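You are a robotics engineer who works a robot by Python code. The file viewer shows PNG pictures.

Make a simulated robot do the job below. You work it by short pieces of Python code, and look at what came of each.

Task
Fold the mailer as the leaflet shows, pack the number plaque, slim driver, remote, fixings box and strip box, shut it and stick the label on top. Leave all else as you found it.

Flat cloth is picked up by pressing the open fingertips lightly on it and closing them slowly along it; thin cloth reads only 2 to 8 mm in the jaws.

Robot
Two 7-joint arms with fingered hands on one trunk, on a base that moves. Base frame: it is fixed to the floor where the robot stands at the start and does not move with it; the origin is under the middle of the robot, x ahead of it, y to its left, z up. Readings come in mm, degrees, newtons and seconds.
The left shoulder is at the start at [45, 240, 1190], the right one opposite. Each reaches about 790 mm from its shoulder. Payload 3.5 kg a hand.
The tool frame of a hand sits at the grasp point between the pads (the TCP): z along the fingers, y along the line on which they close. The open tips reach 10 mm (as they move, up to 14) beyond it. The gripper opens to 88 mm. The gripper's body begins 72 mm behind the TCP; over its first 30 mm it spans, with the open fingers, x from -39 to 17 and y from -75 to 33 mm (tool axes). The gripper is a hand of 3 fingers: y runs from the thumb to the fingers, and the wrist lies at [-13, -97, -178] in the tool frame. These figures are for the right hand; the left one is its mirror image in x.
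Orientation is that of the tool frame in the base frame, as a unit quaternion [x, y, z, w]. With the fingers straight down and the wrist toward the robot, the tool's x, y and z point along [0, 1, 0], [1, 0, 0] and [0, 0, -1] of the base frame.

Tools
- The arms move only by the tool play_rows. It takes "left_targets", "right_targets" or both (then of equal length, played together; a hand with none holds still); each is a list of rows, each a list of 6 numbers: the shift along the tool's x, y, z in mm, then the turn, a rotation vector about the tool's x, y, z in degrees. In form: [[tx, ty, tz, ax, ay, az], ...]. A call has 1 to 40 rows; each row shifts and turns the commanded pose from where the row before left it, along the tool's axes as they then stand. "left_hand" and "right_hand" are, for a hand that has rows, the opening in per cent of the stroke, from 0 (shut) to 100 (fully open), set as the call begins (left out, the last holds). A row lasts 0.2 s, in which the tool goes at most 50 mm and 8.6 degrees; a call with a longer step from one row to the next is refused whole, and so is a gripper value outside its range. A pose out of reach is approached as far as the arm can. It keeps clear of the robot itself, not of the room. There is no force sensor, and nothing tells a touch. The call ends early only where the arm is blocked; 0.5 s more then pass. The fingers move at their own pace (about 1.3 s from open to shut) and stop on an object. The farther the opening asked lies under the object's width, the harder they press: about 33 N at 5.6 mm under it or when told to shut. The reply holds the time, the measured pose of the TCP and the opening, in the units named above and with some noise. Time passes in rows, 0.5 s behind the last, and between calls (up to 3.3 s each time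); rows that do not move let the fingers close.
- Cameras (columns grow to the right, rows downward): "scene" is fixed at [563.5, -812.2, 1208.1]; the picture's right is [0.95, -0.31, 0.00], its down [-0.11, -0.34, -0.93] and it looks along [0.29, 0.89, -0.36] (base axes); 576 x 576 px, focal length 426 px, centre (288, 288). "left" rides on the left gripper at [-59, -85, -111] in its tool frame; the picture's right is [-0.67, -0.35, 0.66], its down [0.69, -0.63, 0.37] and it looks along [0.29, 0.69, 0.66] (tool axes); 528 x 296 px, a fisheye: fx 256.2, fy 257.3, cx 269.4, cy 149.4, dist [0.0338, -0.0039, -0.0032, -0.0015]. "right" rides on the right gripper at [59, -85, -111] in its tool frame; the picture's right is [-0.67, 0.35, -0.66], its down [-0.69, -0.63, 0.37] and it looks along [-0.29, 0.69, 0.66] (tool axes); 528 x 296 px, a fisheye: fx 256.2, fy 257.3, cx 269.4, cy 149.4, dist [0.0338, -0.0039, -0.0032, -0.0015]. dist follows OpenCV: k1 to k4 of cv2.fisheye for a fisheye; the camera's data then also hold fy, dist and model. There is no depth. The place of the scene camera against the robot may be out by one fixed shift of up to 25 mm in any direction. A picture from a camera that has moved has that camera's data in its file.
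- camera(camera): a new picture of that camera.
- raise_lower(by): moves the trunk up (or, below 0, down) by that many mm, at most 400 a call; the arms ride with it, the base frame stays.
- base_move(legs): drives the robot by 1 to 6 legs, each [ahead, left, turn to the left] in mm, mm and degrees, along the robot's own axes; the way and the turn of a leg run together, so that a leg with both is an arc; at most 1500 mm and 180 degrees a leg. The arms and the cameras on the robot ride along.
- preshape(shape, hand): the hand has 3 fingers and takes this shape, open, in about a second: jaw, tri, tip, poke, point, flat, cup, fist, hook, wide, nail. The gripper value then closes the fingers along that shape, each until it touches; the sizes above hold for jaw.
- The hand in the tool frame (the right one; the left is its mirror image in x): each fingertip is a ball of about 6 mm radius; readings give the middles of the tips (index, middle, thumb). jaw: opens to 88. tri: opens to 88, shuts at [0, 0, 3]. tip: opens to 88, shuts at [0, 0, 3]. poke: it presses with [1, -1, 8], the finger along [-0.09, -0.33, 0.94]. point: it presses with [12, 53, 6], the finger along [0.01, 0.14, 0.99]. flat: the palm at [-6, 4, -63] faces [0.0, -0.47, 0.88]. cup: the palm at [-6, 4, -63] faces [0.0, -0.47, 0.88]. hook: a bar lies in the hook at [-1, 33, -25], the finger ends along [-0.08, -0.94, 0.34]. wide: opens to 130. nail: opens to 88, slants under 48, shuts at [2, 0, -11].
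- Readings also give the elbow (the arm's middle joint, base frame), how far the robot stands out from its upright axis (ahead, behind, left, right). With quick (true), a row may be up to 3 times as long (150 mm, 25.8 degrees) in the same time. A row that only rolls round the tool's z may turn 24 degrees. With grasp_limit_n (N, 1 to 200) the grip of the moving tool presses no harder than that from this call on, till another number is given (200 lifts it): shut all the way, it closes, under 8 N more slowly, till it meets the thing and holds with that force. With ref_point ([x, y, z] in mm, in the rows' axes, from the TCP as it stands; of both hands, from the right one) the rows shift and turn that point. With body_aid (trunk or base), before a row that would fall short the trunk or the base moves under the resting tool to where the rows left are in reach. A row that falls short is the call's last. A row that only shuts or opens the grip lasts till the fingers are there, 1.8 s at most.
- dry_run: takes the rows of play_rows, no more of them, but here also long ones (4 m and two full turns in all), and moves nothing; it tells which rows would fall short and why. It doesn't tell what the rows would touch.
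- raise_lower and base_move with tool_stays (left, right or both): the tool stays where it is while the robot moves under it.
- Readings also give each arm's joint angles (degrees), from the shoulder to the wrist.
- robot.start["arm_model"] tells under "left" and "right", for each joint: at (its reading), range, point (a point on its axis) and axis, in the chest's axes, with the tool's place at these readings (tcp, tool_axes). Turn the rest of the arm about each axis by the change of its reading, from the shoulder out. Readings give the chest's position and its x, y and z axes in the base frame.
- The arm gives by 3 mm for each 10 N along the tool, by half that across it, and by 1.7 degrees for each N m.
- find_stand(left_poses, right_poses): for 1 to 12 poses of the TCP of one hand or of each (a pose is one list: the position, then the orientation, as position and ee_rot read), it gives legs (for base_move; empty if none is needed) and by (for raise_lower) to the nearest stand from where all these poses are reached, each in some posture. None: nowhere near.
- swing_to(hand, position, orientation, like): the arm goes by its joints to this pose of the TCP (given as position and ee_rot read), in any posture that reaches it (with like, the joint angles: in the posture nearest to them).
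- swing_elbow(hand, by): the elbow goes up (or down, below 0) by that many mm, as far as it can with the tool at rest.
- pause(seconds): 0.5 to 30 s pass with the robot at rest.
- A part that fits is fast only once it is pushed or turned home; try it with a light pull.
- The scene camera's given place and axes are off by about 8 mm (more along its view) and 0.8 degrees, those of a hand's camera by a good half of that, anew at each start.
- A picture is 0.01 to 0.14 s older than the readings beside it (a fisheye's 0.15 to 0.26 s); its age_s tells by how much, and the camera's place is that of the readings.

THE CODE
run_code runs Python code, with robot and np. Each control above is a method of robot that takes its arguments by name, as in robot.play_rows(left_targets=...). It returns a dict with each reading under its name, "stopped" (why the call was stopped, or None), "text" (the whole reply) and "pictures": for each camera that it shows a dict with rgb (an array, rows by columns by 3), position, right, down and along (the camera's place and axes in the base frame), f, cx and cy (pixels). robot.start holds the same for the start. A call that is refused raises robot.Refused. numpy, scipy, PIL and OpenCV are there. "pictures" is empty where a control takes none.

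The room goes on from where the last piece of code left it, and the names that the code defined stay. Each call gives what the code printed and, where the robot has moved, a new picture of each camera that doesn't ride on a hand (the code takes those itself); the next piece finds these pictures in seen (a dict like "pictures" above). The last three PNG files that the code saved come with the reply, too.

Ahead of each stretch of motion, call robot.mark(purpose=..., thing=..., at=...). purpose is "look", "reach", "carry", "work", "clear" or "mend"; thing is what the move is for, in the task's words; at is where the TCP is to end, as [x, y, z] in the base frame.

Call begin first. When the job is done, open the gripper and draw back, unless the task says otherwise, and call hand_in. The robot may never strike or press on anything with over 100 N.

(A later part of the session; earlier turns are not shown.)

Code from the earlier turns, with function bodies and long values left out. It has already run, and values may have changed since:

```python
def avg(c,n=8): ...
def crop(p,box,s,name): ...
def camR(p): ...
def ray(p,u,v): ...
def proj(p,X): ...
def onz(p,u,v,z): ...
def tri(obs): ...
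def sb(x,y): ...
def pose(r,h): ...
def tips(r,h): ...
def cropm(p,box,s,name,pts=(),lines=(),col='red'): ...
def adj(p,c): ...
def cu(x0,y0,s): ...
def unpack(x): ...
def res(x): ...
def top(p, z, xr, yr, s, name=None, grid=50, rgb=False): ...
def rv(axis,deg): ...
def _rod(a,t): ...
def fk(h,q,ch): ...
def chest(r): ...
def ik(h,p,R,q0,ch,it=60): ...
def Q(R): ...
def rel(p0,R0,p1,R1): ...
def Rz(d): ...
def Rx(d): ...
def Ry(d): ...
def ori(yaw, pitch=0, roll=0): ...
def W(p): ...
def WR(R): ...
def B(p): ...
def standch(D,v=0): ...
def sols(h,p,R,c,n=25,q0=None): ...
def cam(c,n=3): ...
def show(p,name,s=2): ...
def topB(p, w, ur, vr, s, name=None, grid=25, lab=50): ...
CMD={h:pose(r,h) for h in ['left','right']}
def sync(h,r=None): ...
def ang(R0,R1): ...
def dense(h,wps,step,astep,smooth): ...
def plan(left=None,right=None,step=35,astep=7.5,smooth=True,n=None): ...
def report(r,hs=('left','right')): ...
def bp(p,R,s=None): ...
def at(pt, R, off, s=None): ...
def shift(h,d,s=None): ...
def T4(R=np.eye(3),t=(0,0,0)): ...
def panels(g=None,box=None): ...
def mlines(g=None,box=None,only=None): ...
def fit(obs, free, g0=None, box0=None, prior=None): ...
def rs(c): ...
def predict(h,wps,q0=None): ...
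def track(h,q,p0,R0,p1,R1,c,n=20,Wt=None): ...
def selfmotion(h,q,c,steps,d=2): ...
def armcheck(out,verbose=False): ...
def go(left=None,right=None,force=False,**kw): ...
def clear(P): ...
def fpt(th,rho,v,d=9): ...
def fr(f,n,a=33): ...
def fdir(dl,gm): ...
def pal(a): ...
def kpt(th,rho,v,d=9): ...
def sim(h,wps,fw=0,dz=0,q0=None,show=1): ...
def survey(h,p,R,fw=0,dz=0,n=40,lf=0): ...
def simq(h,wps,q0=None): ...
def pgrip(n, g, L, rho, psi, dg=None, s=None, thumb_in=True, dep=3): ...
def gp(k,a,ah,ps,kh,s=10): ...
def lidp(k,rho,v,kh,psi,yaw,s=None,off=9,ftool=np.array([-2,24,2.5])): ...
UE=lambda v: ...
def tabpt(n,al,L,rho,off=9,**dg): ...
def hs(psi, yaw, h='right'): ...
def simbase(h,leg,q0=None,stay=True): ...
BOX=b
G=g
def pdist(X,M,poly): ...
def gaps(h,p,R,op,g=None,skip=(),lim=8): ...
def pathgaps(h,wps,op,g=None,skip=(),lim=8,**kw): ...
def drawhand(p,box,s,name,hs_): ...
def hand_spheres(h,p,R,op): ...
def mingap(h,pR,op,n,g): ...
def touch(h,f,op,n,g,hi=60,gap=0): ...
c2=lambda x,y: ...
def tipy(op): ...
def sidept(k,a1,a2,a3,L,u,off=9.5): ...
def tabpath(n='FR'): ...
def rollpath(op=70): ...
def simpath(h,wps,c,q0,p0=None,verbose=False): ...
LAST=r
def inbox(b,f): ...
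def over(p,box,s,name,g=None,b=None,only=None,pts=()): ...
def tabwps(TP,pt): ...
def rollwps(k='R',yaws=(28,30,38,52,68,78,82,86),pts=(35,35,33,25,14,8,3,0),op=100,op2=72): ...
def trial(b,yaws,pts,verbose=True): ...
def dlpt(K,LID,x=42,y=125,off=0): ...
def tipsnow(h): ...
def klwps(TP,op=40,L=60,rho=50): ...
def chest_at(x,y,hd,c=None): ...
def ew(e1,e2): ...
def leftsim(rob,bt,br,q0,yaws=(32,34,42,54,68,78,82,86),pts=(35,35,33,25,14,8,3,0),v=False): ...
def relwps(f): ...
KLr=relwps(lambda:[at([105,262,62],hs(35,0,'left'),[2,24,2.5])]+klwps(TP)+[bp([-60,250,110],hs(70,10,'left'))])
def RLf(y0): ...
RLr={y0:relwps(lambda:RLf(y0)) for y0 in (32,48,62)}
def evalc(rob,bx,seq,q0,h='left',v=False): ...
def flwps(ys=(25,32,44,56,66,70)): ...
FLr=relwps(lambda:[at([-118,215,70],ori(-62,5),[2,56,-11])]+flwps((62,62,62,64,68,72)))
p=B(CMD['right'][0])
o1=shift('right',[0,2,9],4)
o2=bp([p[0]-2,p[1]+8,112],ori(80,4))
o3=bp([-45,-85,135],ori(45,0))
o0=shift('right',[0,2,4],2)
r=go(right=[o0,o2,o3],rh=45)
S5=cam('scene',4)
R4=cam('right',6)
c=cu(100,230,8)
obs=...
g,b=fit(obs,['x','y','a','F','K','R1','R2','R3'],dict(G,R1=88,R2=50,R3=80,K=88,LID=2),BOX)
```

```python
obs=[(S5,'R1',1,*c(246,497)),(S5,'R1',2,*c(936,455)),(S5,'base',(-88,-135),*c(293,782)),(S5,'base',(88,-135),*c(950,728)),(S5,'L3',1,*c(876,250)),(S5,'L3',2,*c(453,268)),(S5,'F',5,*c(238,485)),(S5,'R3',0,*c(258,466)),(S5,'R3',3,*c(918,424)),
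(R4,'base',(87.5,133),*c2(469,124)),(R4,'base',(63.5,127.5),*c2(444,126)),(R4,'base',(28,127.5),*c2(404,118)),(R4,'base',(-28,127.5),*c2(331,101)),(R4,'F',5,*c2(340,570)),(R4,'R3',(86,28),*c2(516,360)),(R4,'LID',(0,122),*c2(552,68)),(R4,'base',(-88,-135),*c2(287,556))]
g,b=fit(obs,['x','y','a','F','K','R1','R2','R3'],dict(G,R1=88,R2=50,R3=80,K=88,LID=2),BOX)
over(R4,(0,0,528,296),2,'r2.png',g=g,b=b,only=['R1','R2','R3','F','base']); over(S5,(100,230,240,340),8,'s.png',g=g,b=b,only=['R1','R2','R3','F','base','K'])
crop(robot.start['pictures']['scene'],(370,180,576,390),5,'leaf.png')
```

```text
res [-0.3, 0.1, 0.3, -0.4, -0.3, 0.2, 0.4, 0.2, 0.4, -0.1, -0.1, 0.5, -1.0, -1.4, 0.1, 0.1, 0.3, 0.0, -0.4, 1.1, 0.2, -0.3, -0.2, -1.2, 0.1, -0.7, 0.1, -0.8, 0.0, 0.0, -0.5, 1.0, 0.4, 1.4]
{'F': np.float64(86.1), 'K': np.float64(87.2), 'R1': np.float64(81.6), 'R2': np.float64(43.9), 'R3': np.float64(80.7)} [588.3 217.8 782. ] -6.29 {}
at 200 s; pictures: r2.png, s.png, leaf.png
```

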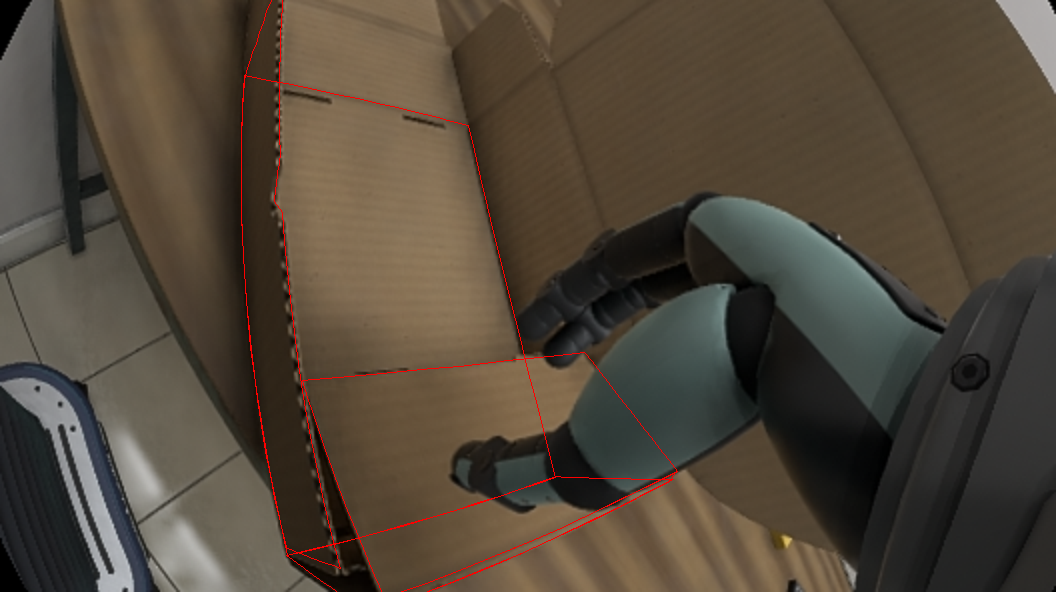

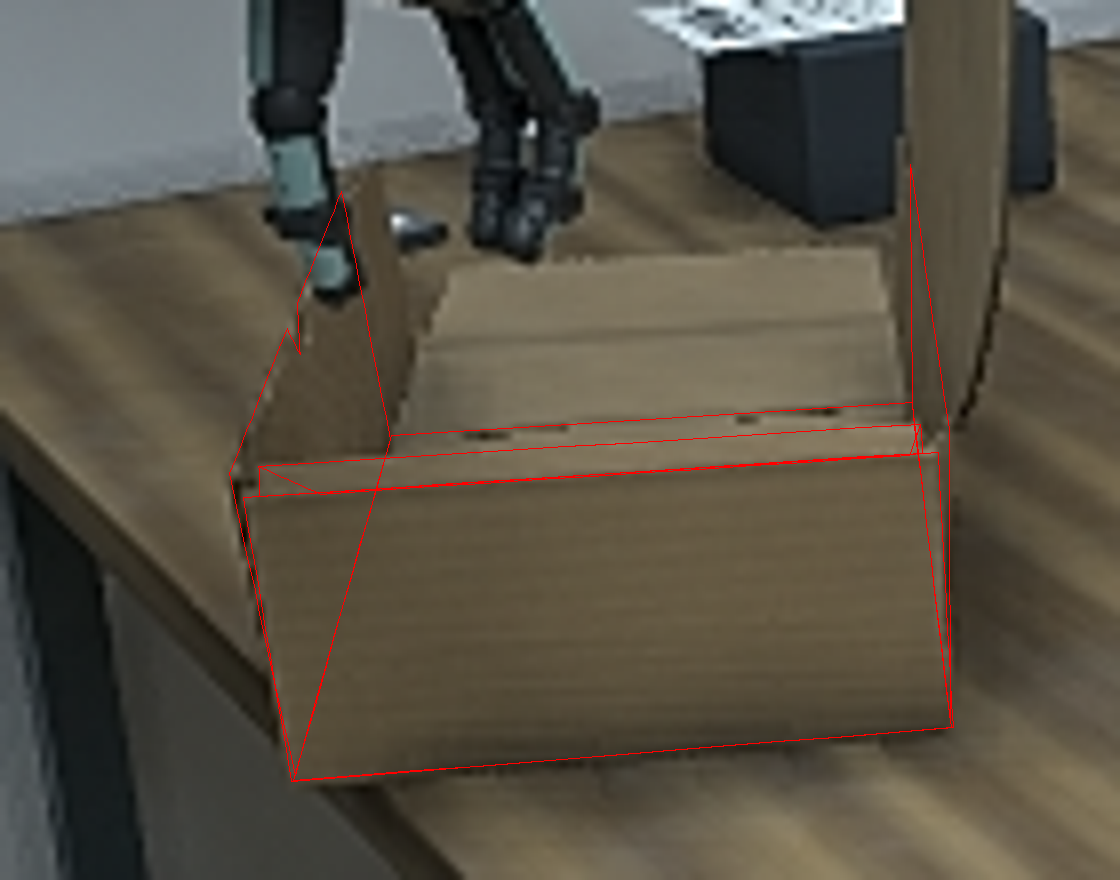

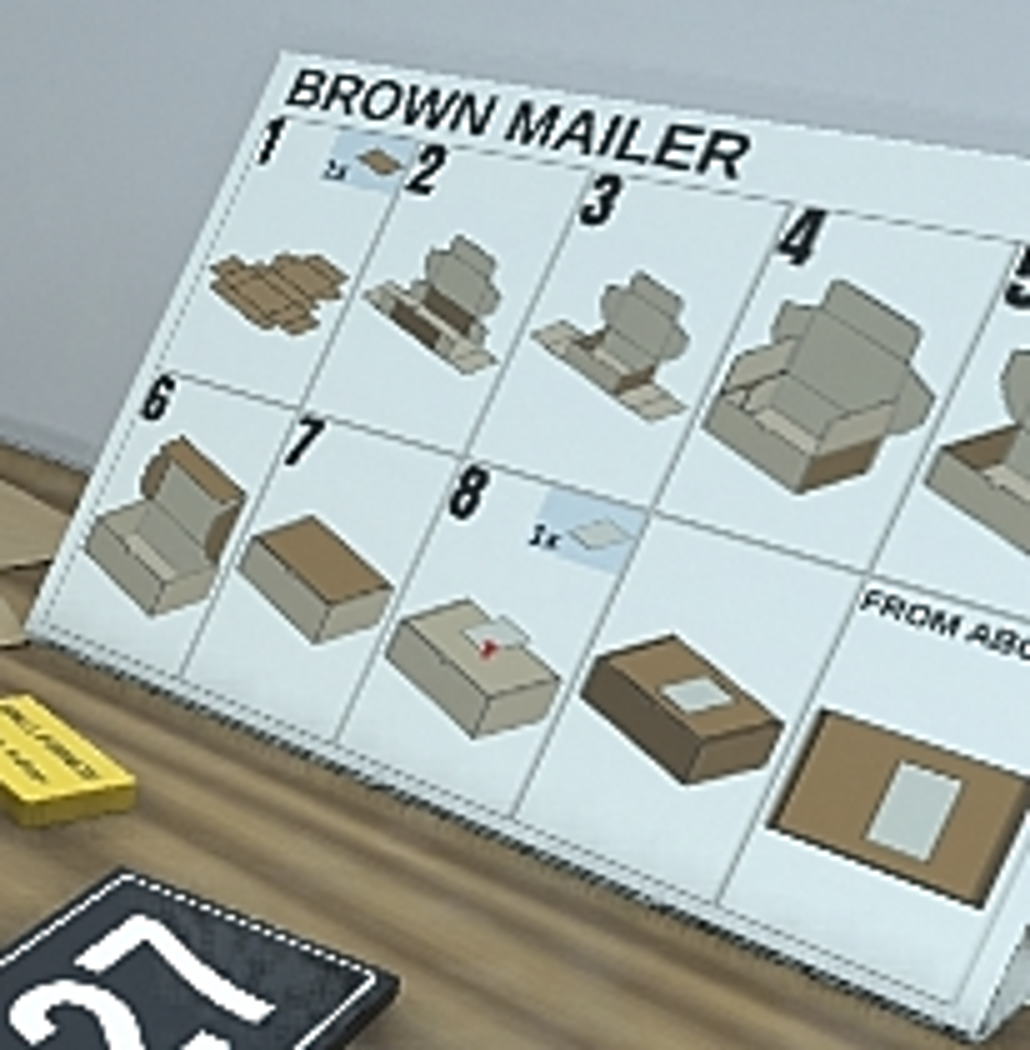

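```python
BOX.update(b); G.update(g); sync('right')
for yw,pt in ((86,4),(84,2)):
    w_=[bp([-6,-118,122],ori(yw-10,pt)),bp([0,-121,100],ori(yw,pt)),bp([0,-120,72],ori(yw,pt)),bp([0,-111,38],ori(yw,pt)),bp([0,-131,28],ori(yw,pt))]
    _=simpath('right',w_,chest(LAST),LAST['right_joint angles'],CMD['right'],True)
pathgaps('right',w_[:4],72,lim=3,step=12)
```

```text
[ 64.  49. -98. 103.  50. -22.  34.] [ 477. -235. 1235.] [213. 318. 592.] 0.3
   [  77.   42. -119.   94.   59.    0.   19.] [ 507. -186. 1273.] [292. 313. 687.] 0.3
   [  74.   39. -119.   89.   58.    3.   18.] [ 506. -177. 1251.] [326. 306. 700.] 0.1
   [  71.   33. -121.   81.   57.    6.   17.] [ 504. -156. 1225.] [309. 306. 692.] 0.1
   [  70.   35. -122.   80.   56.    9.   16.] [ 500. -165. 1221.] [301. 288. 692.] 0.0
   [ 63.  49. -95. 103.  52. -27.  36.] [ 476. -234. 1230.] [213. 325. 592.] 0.2
   [  75.   43. -114.   95.   65.   -7.   16.] [ 503. -194. 1264.] [288. 319. 681.] 0.2
   [  72.   40. -115.   90.   64.   -4.   15.] [ 502. -184. 1244.] [317. 311. 694.] 0.1
   [  70.   34. -118.   82.   63.    0.   14.] [ 502. -160. 1221.] [304. 311. 686.] 0.1
   [  69.   35. -120.   81.   62.    3.   13.] [ 499. -168. 1219.] [298. 293. 686.] 0.1
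9 [  -0. -120.   71.] ['R3:middle3 -5']
10 [  -0. -118.   60.] ['R1:thumb2 2', 'R2:thumb2 3', 'R3:middle3 -7']
11 [  -0. -115.   49.] ['R1:thumb1 -2', 'R2:thumb1 -2', 'R3:index3 -8']
12 [  -0. -111.   38.] ['R1:thumb1 -8', 'R2:thumb1 -9', 'R3:index2 -9']
at 200 s; pictures: none, as the robot has not moved
```

```python
yw,pt=86,4
w_=[bp([-8,-116,124],ori(yw-12,pt)),bp([0,-122,102],ori(yw,pt)),bp([0,-122,72],ori(yw,pt),18),bp([0,-113,38],ori(yw,pt),12)]
robot.mark(purpose='mend',thing='mailer right inner flap (lock its tabs)',at=W([0,-131,25]).round().tolist())
r=go(right=w_,rh=72)
r=go(right=[bp([0,-134,31],ori(yw,pt))],n=6,rh=0,hold=4); print(r['right_fingertips'])
S5=cam('scene',4); R4=cam('right',3); crop(S5,(100,230,240,340),8,'s.png'); show(R4,'r.png')
```

```text
right B [   1.9 -111.7   38.2] err [1.9 1.3 0.2] aerr 0.1 w 65.1 q [70, 34, -119, 82, 57, 4, 17] elb [505.0, -164.0, 1226.0]
   tipsB [[-0.5, -74.6, 38.0], [13.4, -73.9, 38.1], [-1.1, -150.7, 31.7]]
t 202.3 stopped None chest [146.3, 136.6, 1305.1]
right B [   1.4 -133.3   30.7] err [ 1.4  0.7 -0.3] aerr 0.1 w 29.2 q [69, 37, -120, 82, 55, 6, 16] elb [496.0, -177.0, 1219.0]
   tipsB [[-2.6, -118.3, 28.9], [12.0, -118.2, 29.6], [-0.8, -157.1, 27.4]]
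t 204.8 stopped None chest [146.3, 136.3, 1305.0]
[[5.1, 14.6, 2.8], [-9.5, 15.7, 2.2], [0.5, -24.0, 1.6]]
at 206 s; pictures: scene, s.png, r.png
```

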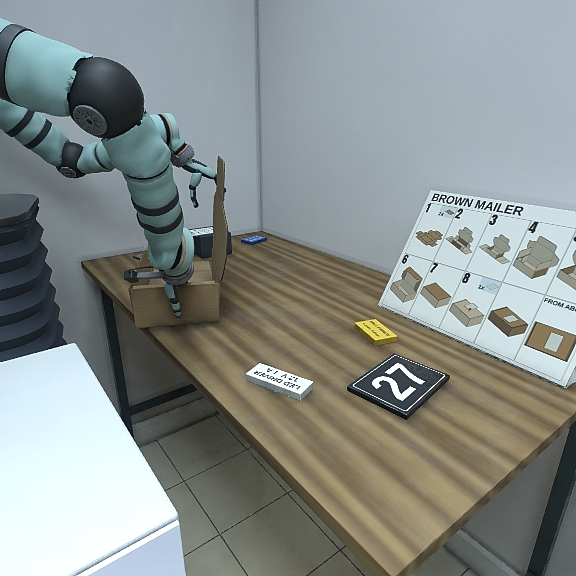

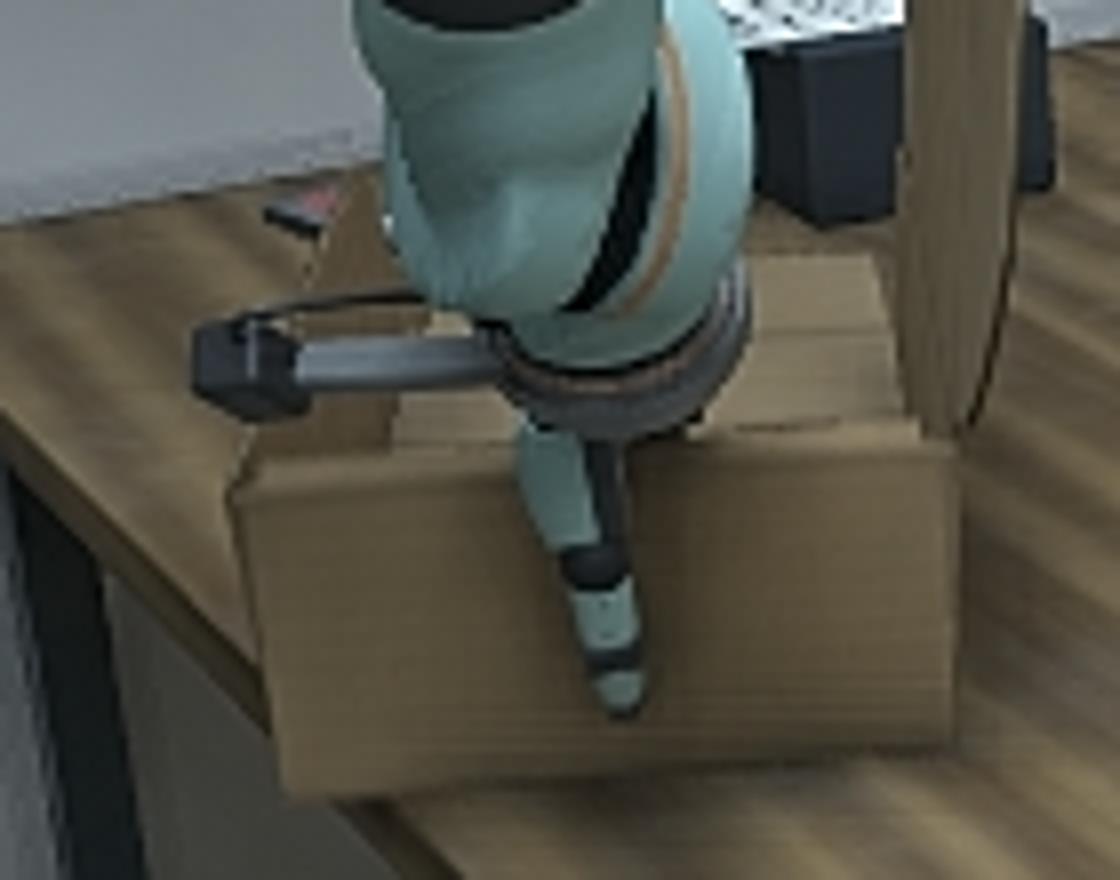

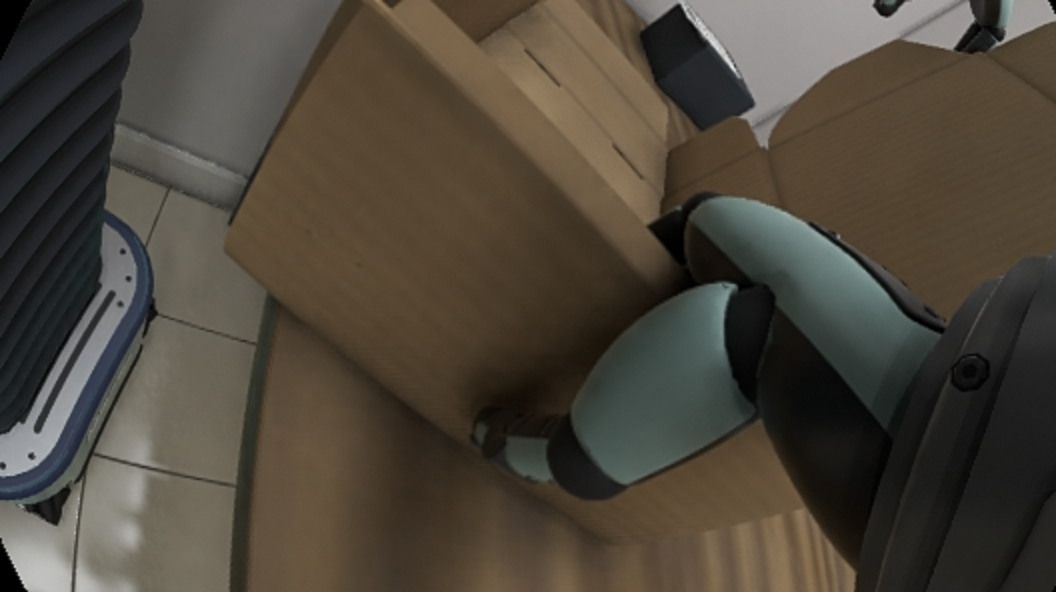

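```python
print(tipsnow('right').round(1))
S5=cam('scene',4); R4=cam('right',3); crop(S5,(100,230,240,340),8,'s.png'); show(R4,'r.png')
```

```text
[[  -5.3 -128.1   30. ]
 [   9.8 -128.5   30. ]
 [  -1.3 -145.8   30. ]]
at 206 s; pictures: scene, s.png, r.png
```

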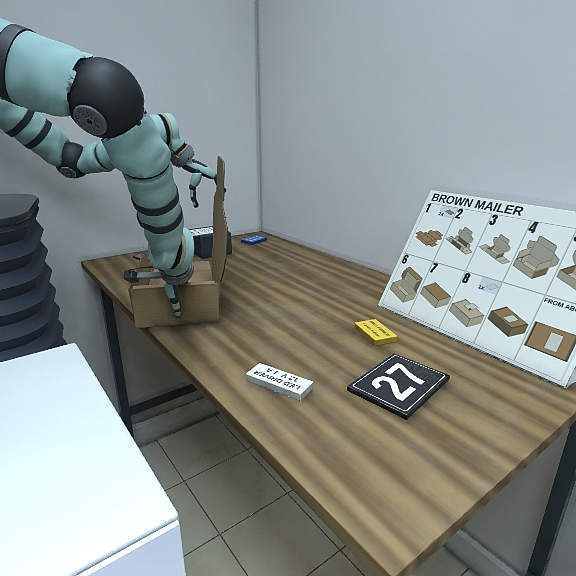

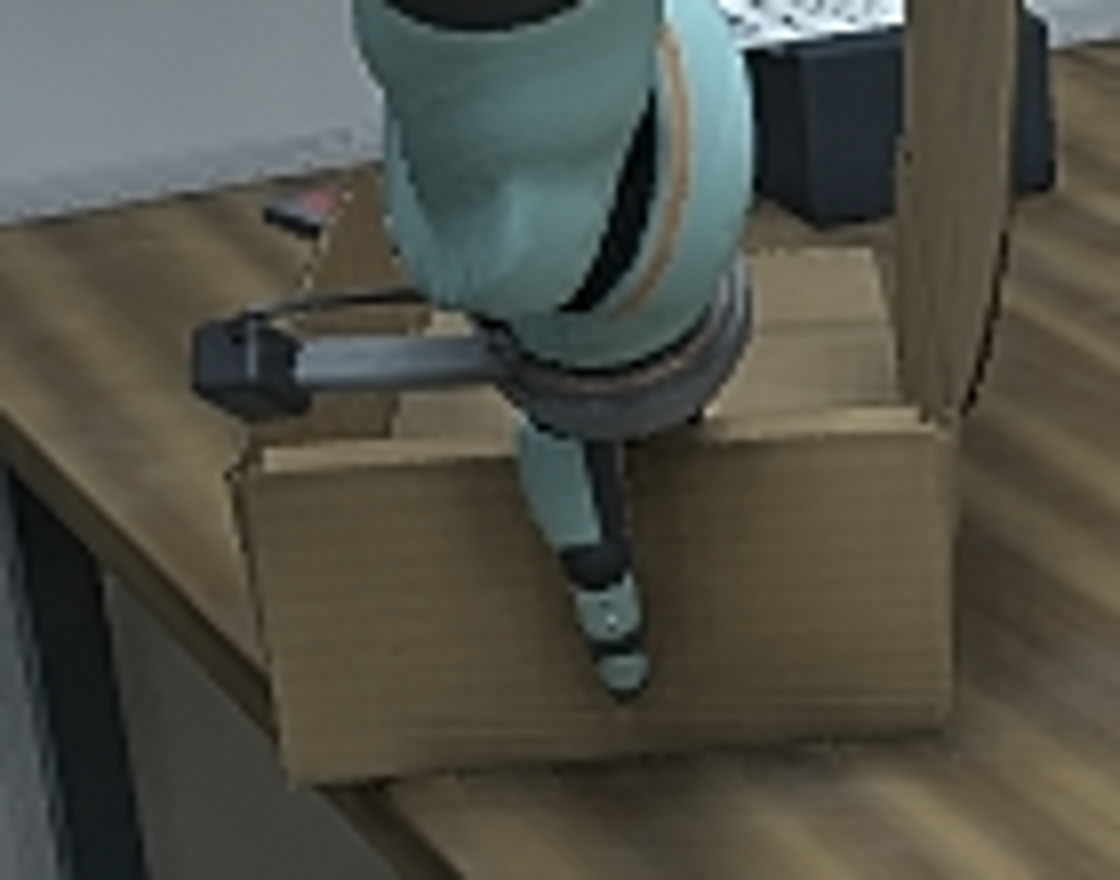

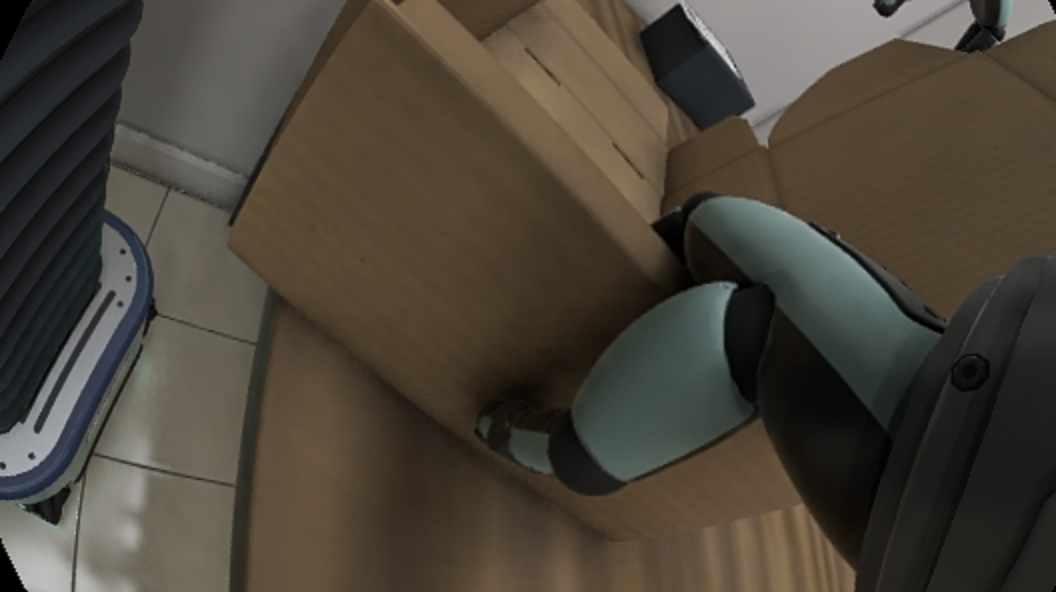

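```python
r=go(right=[shift('right',[0,0,-12])],n=4,rh=0,hold=1); print(r['right_fingertips'])
S5=cam('scene',5); R4=cam('right',4); crop(S5,(100,230,240,340),8,'s.png'); show(R4,'r.png')
```

```text
right B [   2.5 -131.7   27.7] err [2.5 2.3 8.7] aerr 0.3 w 4.3 q [69, 35, -121, 81, 55, 8, 16] elb [496.0, -167.0, 1219.0]
   tipsB [[-1.7, -129.0, 24.4], [8.7, -128.9, 24.8], [2.1, -143.7, 26.4]]
t 207.4 stopped None chest [142.4, 136.0, 1304.2]
[[4.4, 2.1, 3.5], [-5.9, 3.0, 3.1], [-0.5, -12.0, 0.4]]
at 207 s; pictures: scene, s.png, r.png
```

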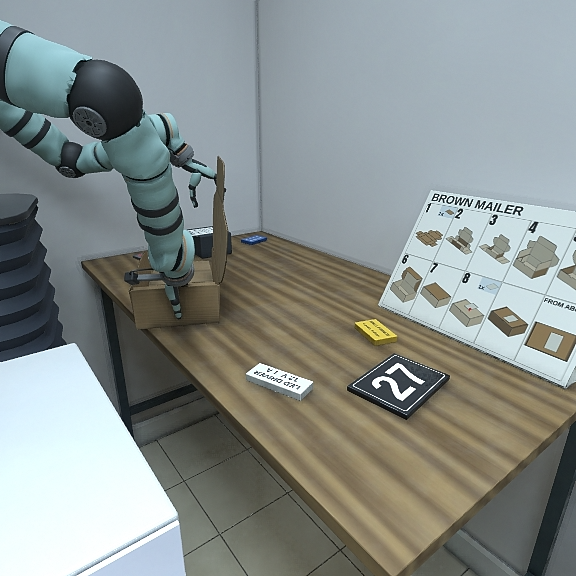

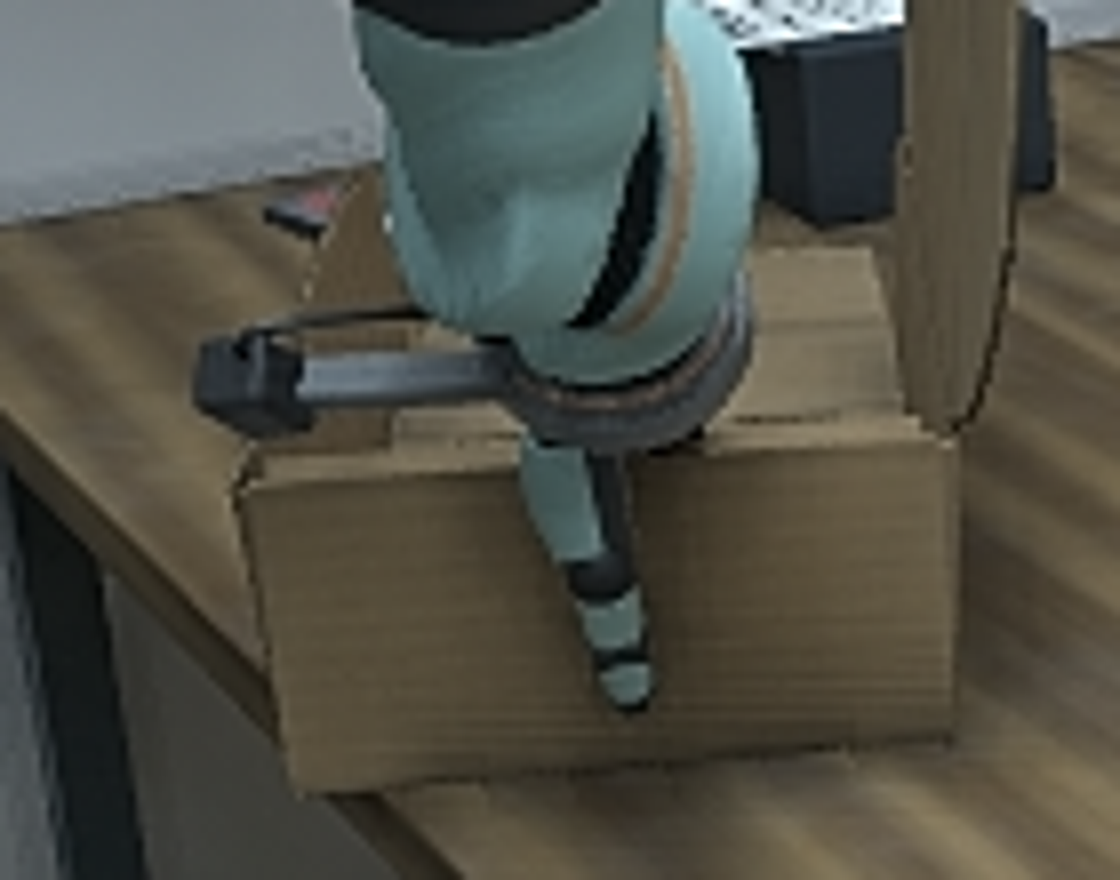

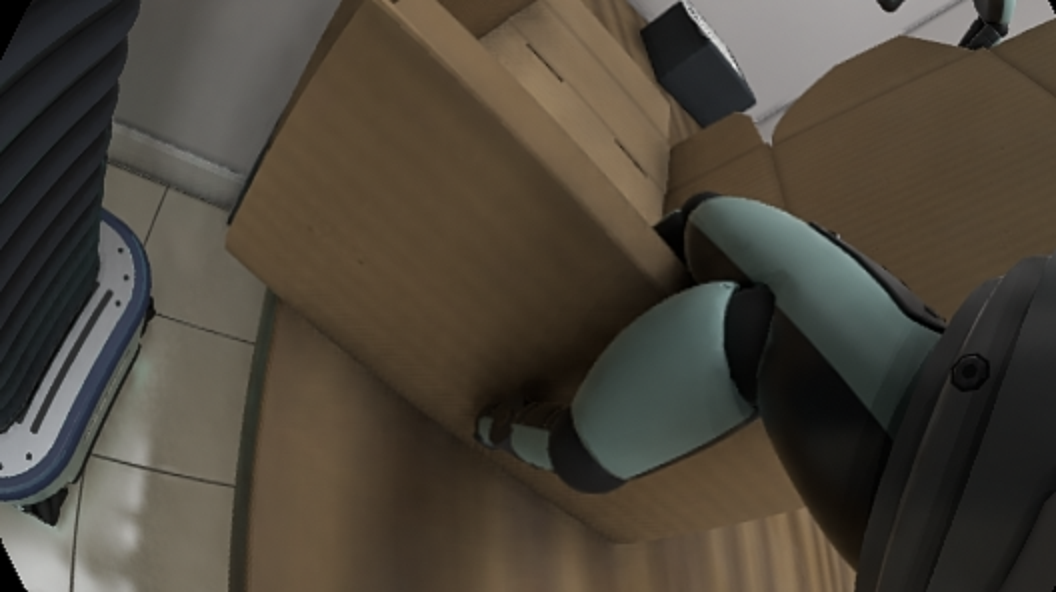

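```python
r=go(right=[shift('right',[0,0,-4])],n=3,rh=0,hold=2,grasp_limit_n=8); print(r['right_fingertips'])
S5=cam('scene',5); R4=cam('right',4); crop(S5,(100,230,240,340),8,'s.png'); show(R4,'r.png')
```

```text
right B [   1.7 -131.1   21.2] err [1.7 2.9 6.2] aerr 0.4 w 5.7 q [68, 35, -121, 79, 55, 8, 16] elb [498.0, -168.0, 1217.0]
   tipsB [[-2.5, -128.4, 17.8], [10.6, -128.4, 18.6], [2.0, -146.1, 18.7]]
t 208.9 stopped None chest [142.8, 136.5, 1304.2]
[[4.4, 2.1, 3.5], [-8.7, 3.2, 2.9], [-1.4, -15.1, 1.5]]
at 209 s; pictures: scene, s.png, r.png
```

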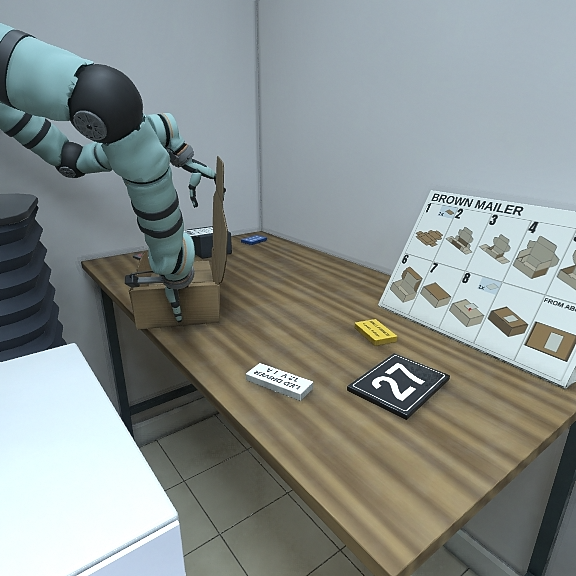

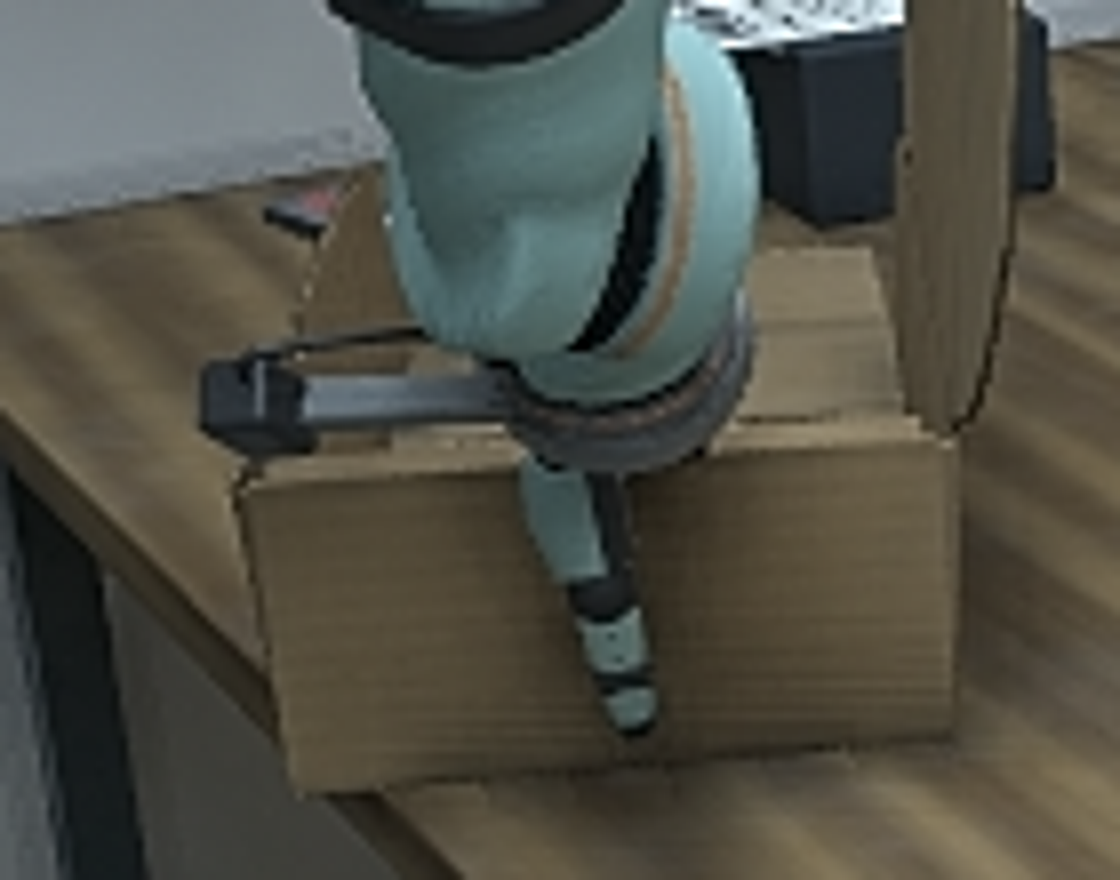

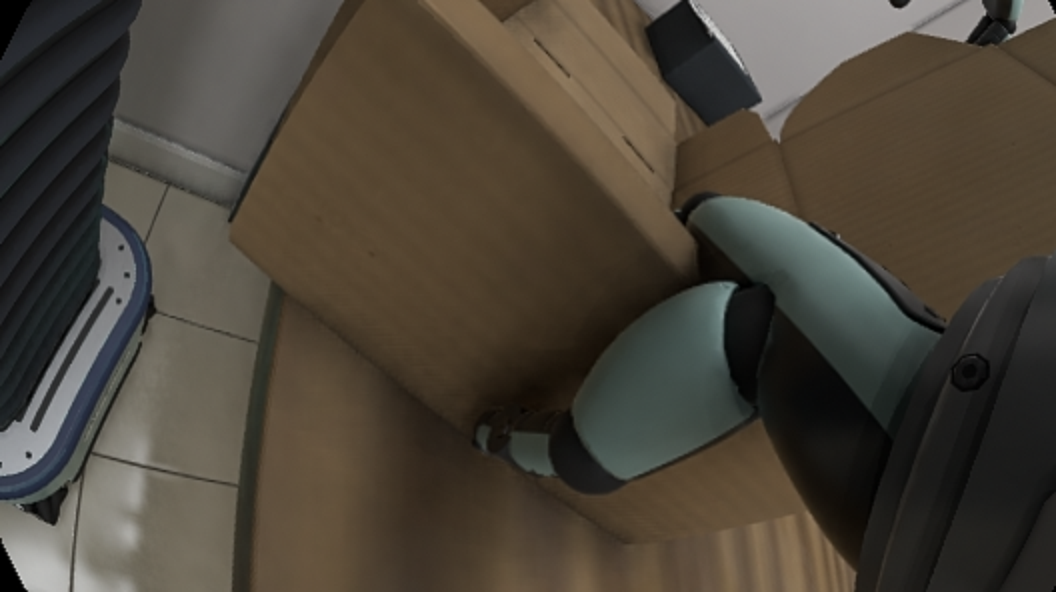

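```python
r=go(right=[shift('right',[0,0,-4])],n=2,rh=0,grasp_limit_n=200,hold=2); print(r['right_fingertips'])
r=go(right=[shift('right',[0,0,1],0.4),shift('right',[0,4,14],7),shift('right',[0,14,72],25)],rh=55); print(r['right_fingertips'])
S5=cam('scene',5); R4=cam('right',4); crop(S5,(100,230,240,340),8,'s.png'); show(R4,'r.png')
```

```text
right B [   1.  -132.1   20.8] err [1.  1.9 9.8] aerr 0.4 w 0.6 q [69, 34, -122, 79, 55, 9, 17] elb [500.0, -162.0, 1215.0]
   tipsB [[-3.4, -130.9, 17.8], [11.4, -130.5, 19.8], [0.9, -146.3, 17.8]]
t 209.9 stopped None chest [142.4, 137.1, 1305.5]
[[4.4, 0.7, 3.0], [-10.3, 2.3, 1.2], [-1.0, -14.3, 2.1]]
right B [   1.6 -118.6   82.8] err [ 1.6  1.4 -0.2] aerr 0.3 w 47.6 q [74, 41, -117, 92, 57, -1, 19] elb [505.0, -188.0, 1256.0]
   tipsB [[-1.4, -88.9, 81.6], [14.6, -88.9, 82.3], [-0.3, -149.8, 78.8]]
t 213.0 stopped None chest [145.9, 137.0, 1303.1]
[[5.2, 29.3, 3.2], [-10.8, 30.5, 2.6], [-0.4, -31.4, 1.9]]
at 213 s; pictures: scene, s.png, r.png
```

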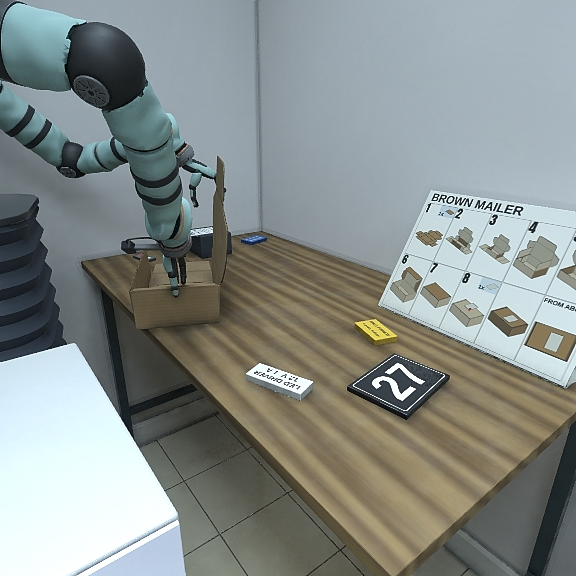

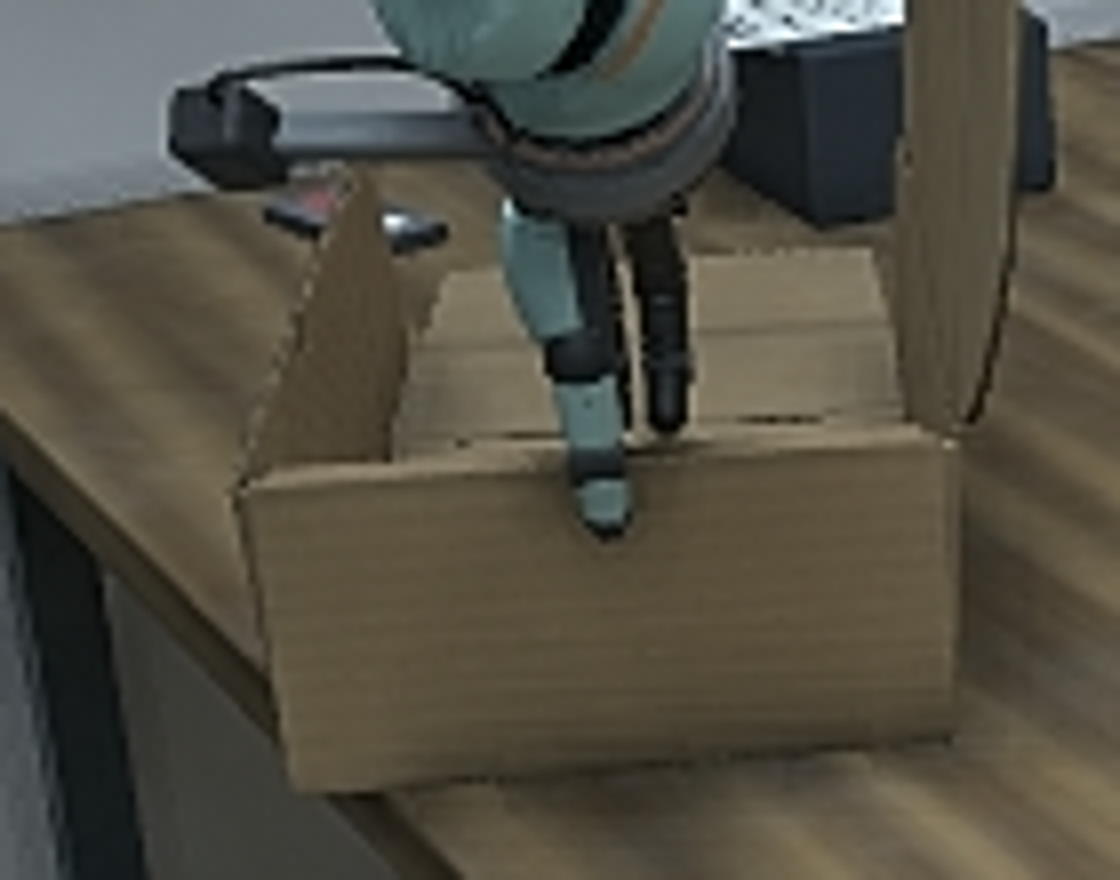

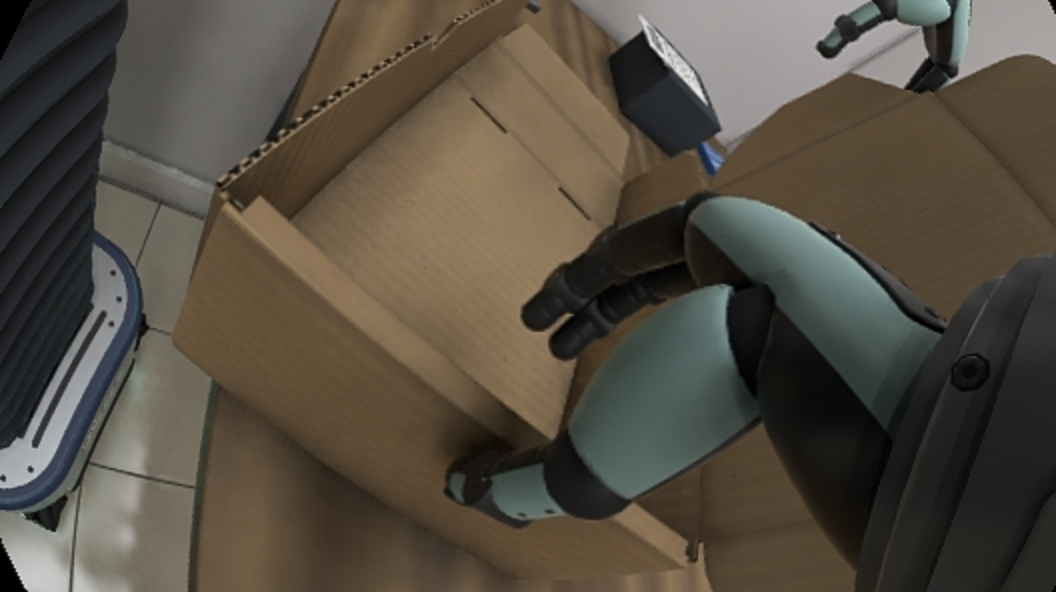

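```python
c=cu(100,230,8)
obs=[(S5,'R1',1,*c(248,492)),(S5,'R1',2,*c(942,446)),(S5,'base',(-88,-135),*c(295,792)),(S5,'base',(88,-135),*c(952,738)),(S5,'L3',1,*c(868,252)),(S5,'L3',2,*c(444,273)),(S5,'F',5,*c(238,485)),
(R4,'base',(-63.5,127.5),*c2(472,98)),(R4,'base',(-28,127.5),*c2(505,132)),(R4,'base',(28,127.5),*c2(558,188)),(R4,'base',(63.5,127.5),*c2(588,219)),(R4,'F',5,*c2(222,186)),(R4,'base',(-88,-135),*c2(175,340))]
g,b=fit(obs,['x','y','a','F','R1'],dict(G,R1=90,R2=90,R3=90),BOX); BOX.update(b); G.update(g); sync('left'); sync('right')
print(B(CMD['left'][0]))
Lw=[shift('left',[22,12,42],18),bp([20,215,262],ori(5))]
Rw=[shift('right',[0,4,35]),bp([-30,-25,135],ori(-12))]
pathgaps('left',Lw,55,dict(K=85,LID=-2),lim=6); pathgaps('right',Rw,45,lim=8)
rl=simpath('left',Lw,chest(LAST),LAST['left_joint angles'],CMD['left'],True); rr=simpath('right',Rw,chest(LAST),LAST['right_joint angles'],CMD['right'],True)
ROB=(*ew(120,-92),27); c_=chest_at(*ROB); LB=dict(o=np.r_[ew(643,-15),782.],a=53.); print(ROB,LB)
for h,q in (('left',rl[-1][0]),('right',rr[-1][0])):
    p,R,P,_=fk(h,q,c_); print(h,B(p).round(),P[3].round() if len(P)>3 else P,np.round(clear(P[3])).ravel())
wr=[bp([-92,-30,110],ori(0)),bp([-92,-30,46],ori(0))]+[inbox(dict(o=BOX['o']+(LB['o']-BOX['o'])*k,a=BOX['a']+(LB['a']-BOX['a'])*k),lambda:bp([-92,-30,48],ori(4*k))) for k in (.33,.66,1)]
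_=simpath('right',wr,c_,rr[-1][0],None,True)
RLr[46]=relwps(lambda:RLf(46))
r1,b1=evalc((120,-92,27),(643,-15,53),KLr+FLr+RLr[46],rl[-1][0],v=True)
```

```text
res [-0.8, 0.1, -0.9, -0.2, -1.2, 0.3, -0.1, -0.2, -0.7, 0.1, -1.4, 0.7, -1.6, -0.3, -0.5, 0.8, 0.4, 1.0, 0.1, -0.3, 0.6, 0.4, 1.7, -1.4, -0.9, 2.4]
{'F': np.float64(86.5), 'R1': np.float64(86.9)} [585.3 212.7 782. ] -5.53 {}
[ 84.96516626 139.64801134 214.7       ]
0 [ 85. 140. 215.] ['DL:middle3 -7']
1 [ 97. 143. 235.] ['DL:middle3 3']
0 [   3. -113.   83.] ['FR:thumb3 5', 'KR:thumb3 5', 'R1:thumb3 -8', 'R2:thumb3 -5', 'R3:thumb3 3']
1 [   3. -112.  100.] ['R1:thumb3 1', 'R2:thumb3 -1', 'R3:thumb3 4']
   [  42.   27.  -28.   93.   54. -103.   71.] [ 379.  499. 1122.] [798. 678. 148.] 0.0
   [  28.   42.  -20.  112.   65. -101.   63.] [ 300.  575. 1114.] [799. 707.  59.] 0.0
   [  79.   44. -117.   97.   59.   -3.   21.] [ 510. -190. 1283.] [329. 311. 696.] 0.1
   [  31.    4.  -56.   94.   36. -129.  130.] [ 370.  -62. 1048.] [185. 326. 457.] 0.2
(np.float64(143.41449928197642), np.float64(-47.91953042027835), 27) {'o': array([612.85196643, 195.15754468, 782.        ]), 'a': 53.0}
left [-137.  161.  262.] [ 106.  406. 1114.] [775. 155.]
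right [-96. -81. 135.] [ 404. -161. 1048.] [159. 788.]
   [  38.   -7.  -55.   71.   32. -122.  136.] [ 394.  -99. 1072.] [159. 430. 455.] 0.0
   [  40.   -8.  -63.   57.   29. -106.  136.] [ 393.  -90. 1078.] [223. 473. 455.] 0.0
   [ 40.   9. -71.  77.  30. -95. 119.] [ 447. -160. 1074.] [173. 402. 455.] 0.0
   [ 45.  24. -78.  85.  31. -73.  99.] [ 497. -210. 1105.] [169. 344. 530.] 0.0
   [ 53.  33. -87.  83.  35. -44.  74.] [ 535. -233. 1152.] [180. 316. 603.] 0.0
   [  5.  29. -13.  76.  85. -22.  18.] [  26.  321. 1040.] [708. 701. 155.] 0.3
   [ 11.  21. -15.  68.  71. -19.  24.] [  80.  298. 1029.] [667. 679. 184.] 0.1
   [  6.  18. -13.  76.  61. -21.  32.] [  56.  274. 1018.] [652. 658. 243.] 0.1
   [  4.  17. -13.  81.  57. -28.  34.] [  49.  266. 1015.] [646. 643. 260.] 0.1
   [  6.  17. -16.  82.  56. -33.  35.] [  61.  269. 1016.] [645. 627. 270.] 0.0
   [ 11.  18. -20.  78.  60. -35.  32.] [  84.  282. 1023.] [645. 621. 266.] 0.0
   [ 17.  20. -24.  71.  72. -35.  23.] [ 111.  302. 1036.] [650. 621. 255.] 0.1
   [ -9.  22. -17. 119.  28. -73.  67.] [ -27.  254. 1021.] [660. 602. 242.] 0.3
   [ -7.  45. -41. 118.  29. -46.  28.] [ -59.  346. 1078.] [660. 595. 159.] 0.0
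   [ -5.  39. -43. 110.  24. -41.  26.] [ -39.  326. 1056.] [736. 572. 159.] 0.0
   [  1.  42. -43. 107.  31. -42.  26.] [ -18.  351. 1067.] [736. 572. 167.] 0.0
   [  9.  42. -45. 103.  38. -47.  26.] [  19.  366. 1071.] [754. 593. 165.] 0.0
   [ 16.  40. -47.  98.  44. -50.  24.] [  57.  372. 1073.] [751. 592. 165.] 0.0
   [ 21.  38. -50.  94.  49. -48.  20.] [  84.  374. 1077.] [745. 587. 172.] 0.0
   [ 25.  36. -53.  90.  52. -48.  16.] [ 107.  370. 1078.] [733. 573. 179.] 0.0
   [-30.  43. -24. 113.   8. -18.  28.] [-155.  282. 1103.] [733. 573. 161.] 0.0
   [-23.  25. -21.  78. -10.  27.  11.] [ -97.  230. 1042.] [663. 655. 188.] 0.1
   [-13.  20. -22.  64. -12.  33.   8.] [ -41.  233. 1020.] [644. 646. 256.] 0.1
   [-18.  27. -23.  79. -10.  24.  14.] [ -77.  249. 1037.] [644. 646. 244.] 0.0
   [-20.  38. -26. 101.  -4.   6.  25.] [-104.  289. 1067.] [674. 658. 198.] 0.0
   [ -5.  47. -35. 117.  12. -26.  38.] [ -53.  358. 1085.] [724. 625. 149.] 0.0
   [ 29.  49. -55. 107.  42. -39.  35.] [  91.  422. 1131.] [775. 606. 132.] 0.1
   [ 46.  45. -71.  91.  62. -31.  16.] [ 168.  420. 1162.] [779. 602. 136.] 0.2
   [ 51.  40. -79.  79.  76. -28.   2.] [ 200.  405. 1165.] [757. 600. 163.] 0.2
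   [ 49.  37. -80.  69. 100. -22. -31.] [ 202.  392. 1149.] [740. 600. 187.] 0.1
at 213 s; pictures: none, as the robot has not moved
```

```python
Lw=[shift('left',[22,12,42],18),bp([40,160,268],ori(25))]
pathgaps('left',Lw,55,dict(K=85,LID=-2),lim=4)
rl=simpath('left',Lw,chest(LAST),LAST['left_joint angles'],CMD['left'],True)
Rw=[shift('right',[0,-1,35],18),bp([-30,-25,135],ori(-12))]
def arcleg(x,y,hd):
    x0,y0,h0=LAST['robot x, y, heading']; th=np.radians(hd-h0); d=(Rz(h0).T@[x-x0,y-y0,0])[:2]
    if abs(th)<1e-3: return [float(d[0]),float(d[1]),0.]
    V=np.array([[np.sin(th),-(1-np.cos(th))],[1-np.cos(th),np.sin(th)]])/th
    a=np.linalg.solve(V,d); return [float(a[0]),float(a[1]),float(hd-h0)]
print(arcleg(*ROB))
if min(s[2][2] for s in rl)>100:
    robot.mark(purpose='clear',thing='mailer',at=Rw[-1][0].round().tolist())
    r=go(left=Lw,right=Rw,lh=55,rh=45)
    S5=cam('scene',4); R4=cam('right',4); over(S5,(100,140,330,340),5,'s.png'); show(R4,'r.png')
```

```text
0 [ 85. 140. 215.] ['DL:middle3 -7']
1 [ 97. 144. 233.] ['DL:middle3 3']
   [  42.   27.  -28.   93.   54. -103.   71.] [ 379.  499. 1122.] [798. 678. 148.] 0.0
   [  34.   27.  -24.  110.   57. -126.   94.] [ 345.  503. 1092.] [799. 694. 142.] 0.0
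[-77.18639426591248, -172.26511588133934, 21.4]
left B [ 39.  161.  267.6] err [-1.   1.  -0.4] aerr 0.5 w 47.5 q [34, 26, -24, 111, 57, -127, 94] elb [343.0, 501.0, 1090.0]
   tipsB [[69.1, 169.8, 263.5], [63.1, 183.4, 263.9], [11.4, 147.2, 266.3]]
right B [-31.9 -24.7 136. ] err [-1.9  0.3  1. ] aerr 0.1 w 39.0 q [33, 5, -59, 95, 40, -131, 134] elb [378.0, -66.0, 1055.0]
   tipsB [[-5.7, -24.3, 132.9], [-8.7, -39.2, 133.2], [-57.4, -19.1, 133.1]]
t 217.1 stopped None chest [145.2, 137.2, 1303.8]
at 217 s; pictures: scene, s.png, r.png
```

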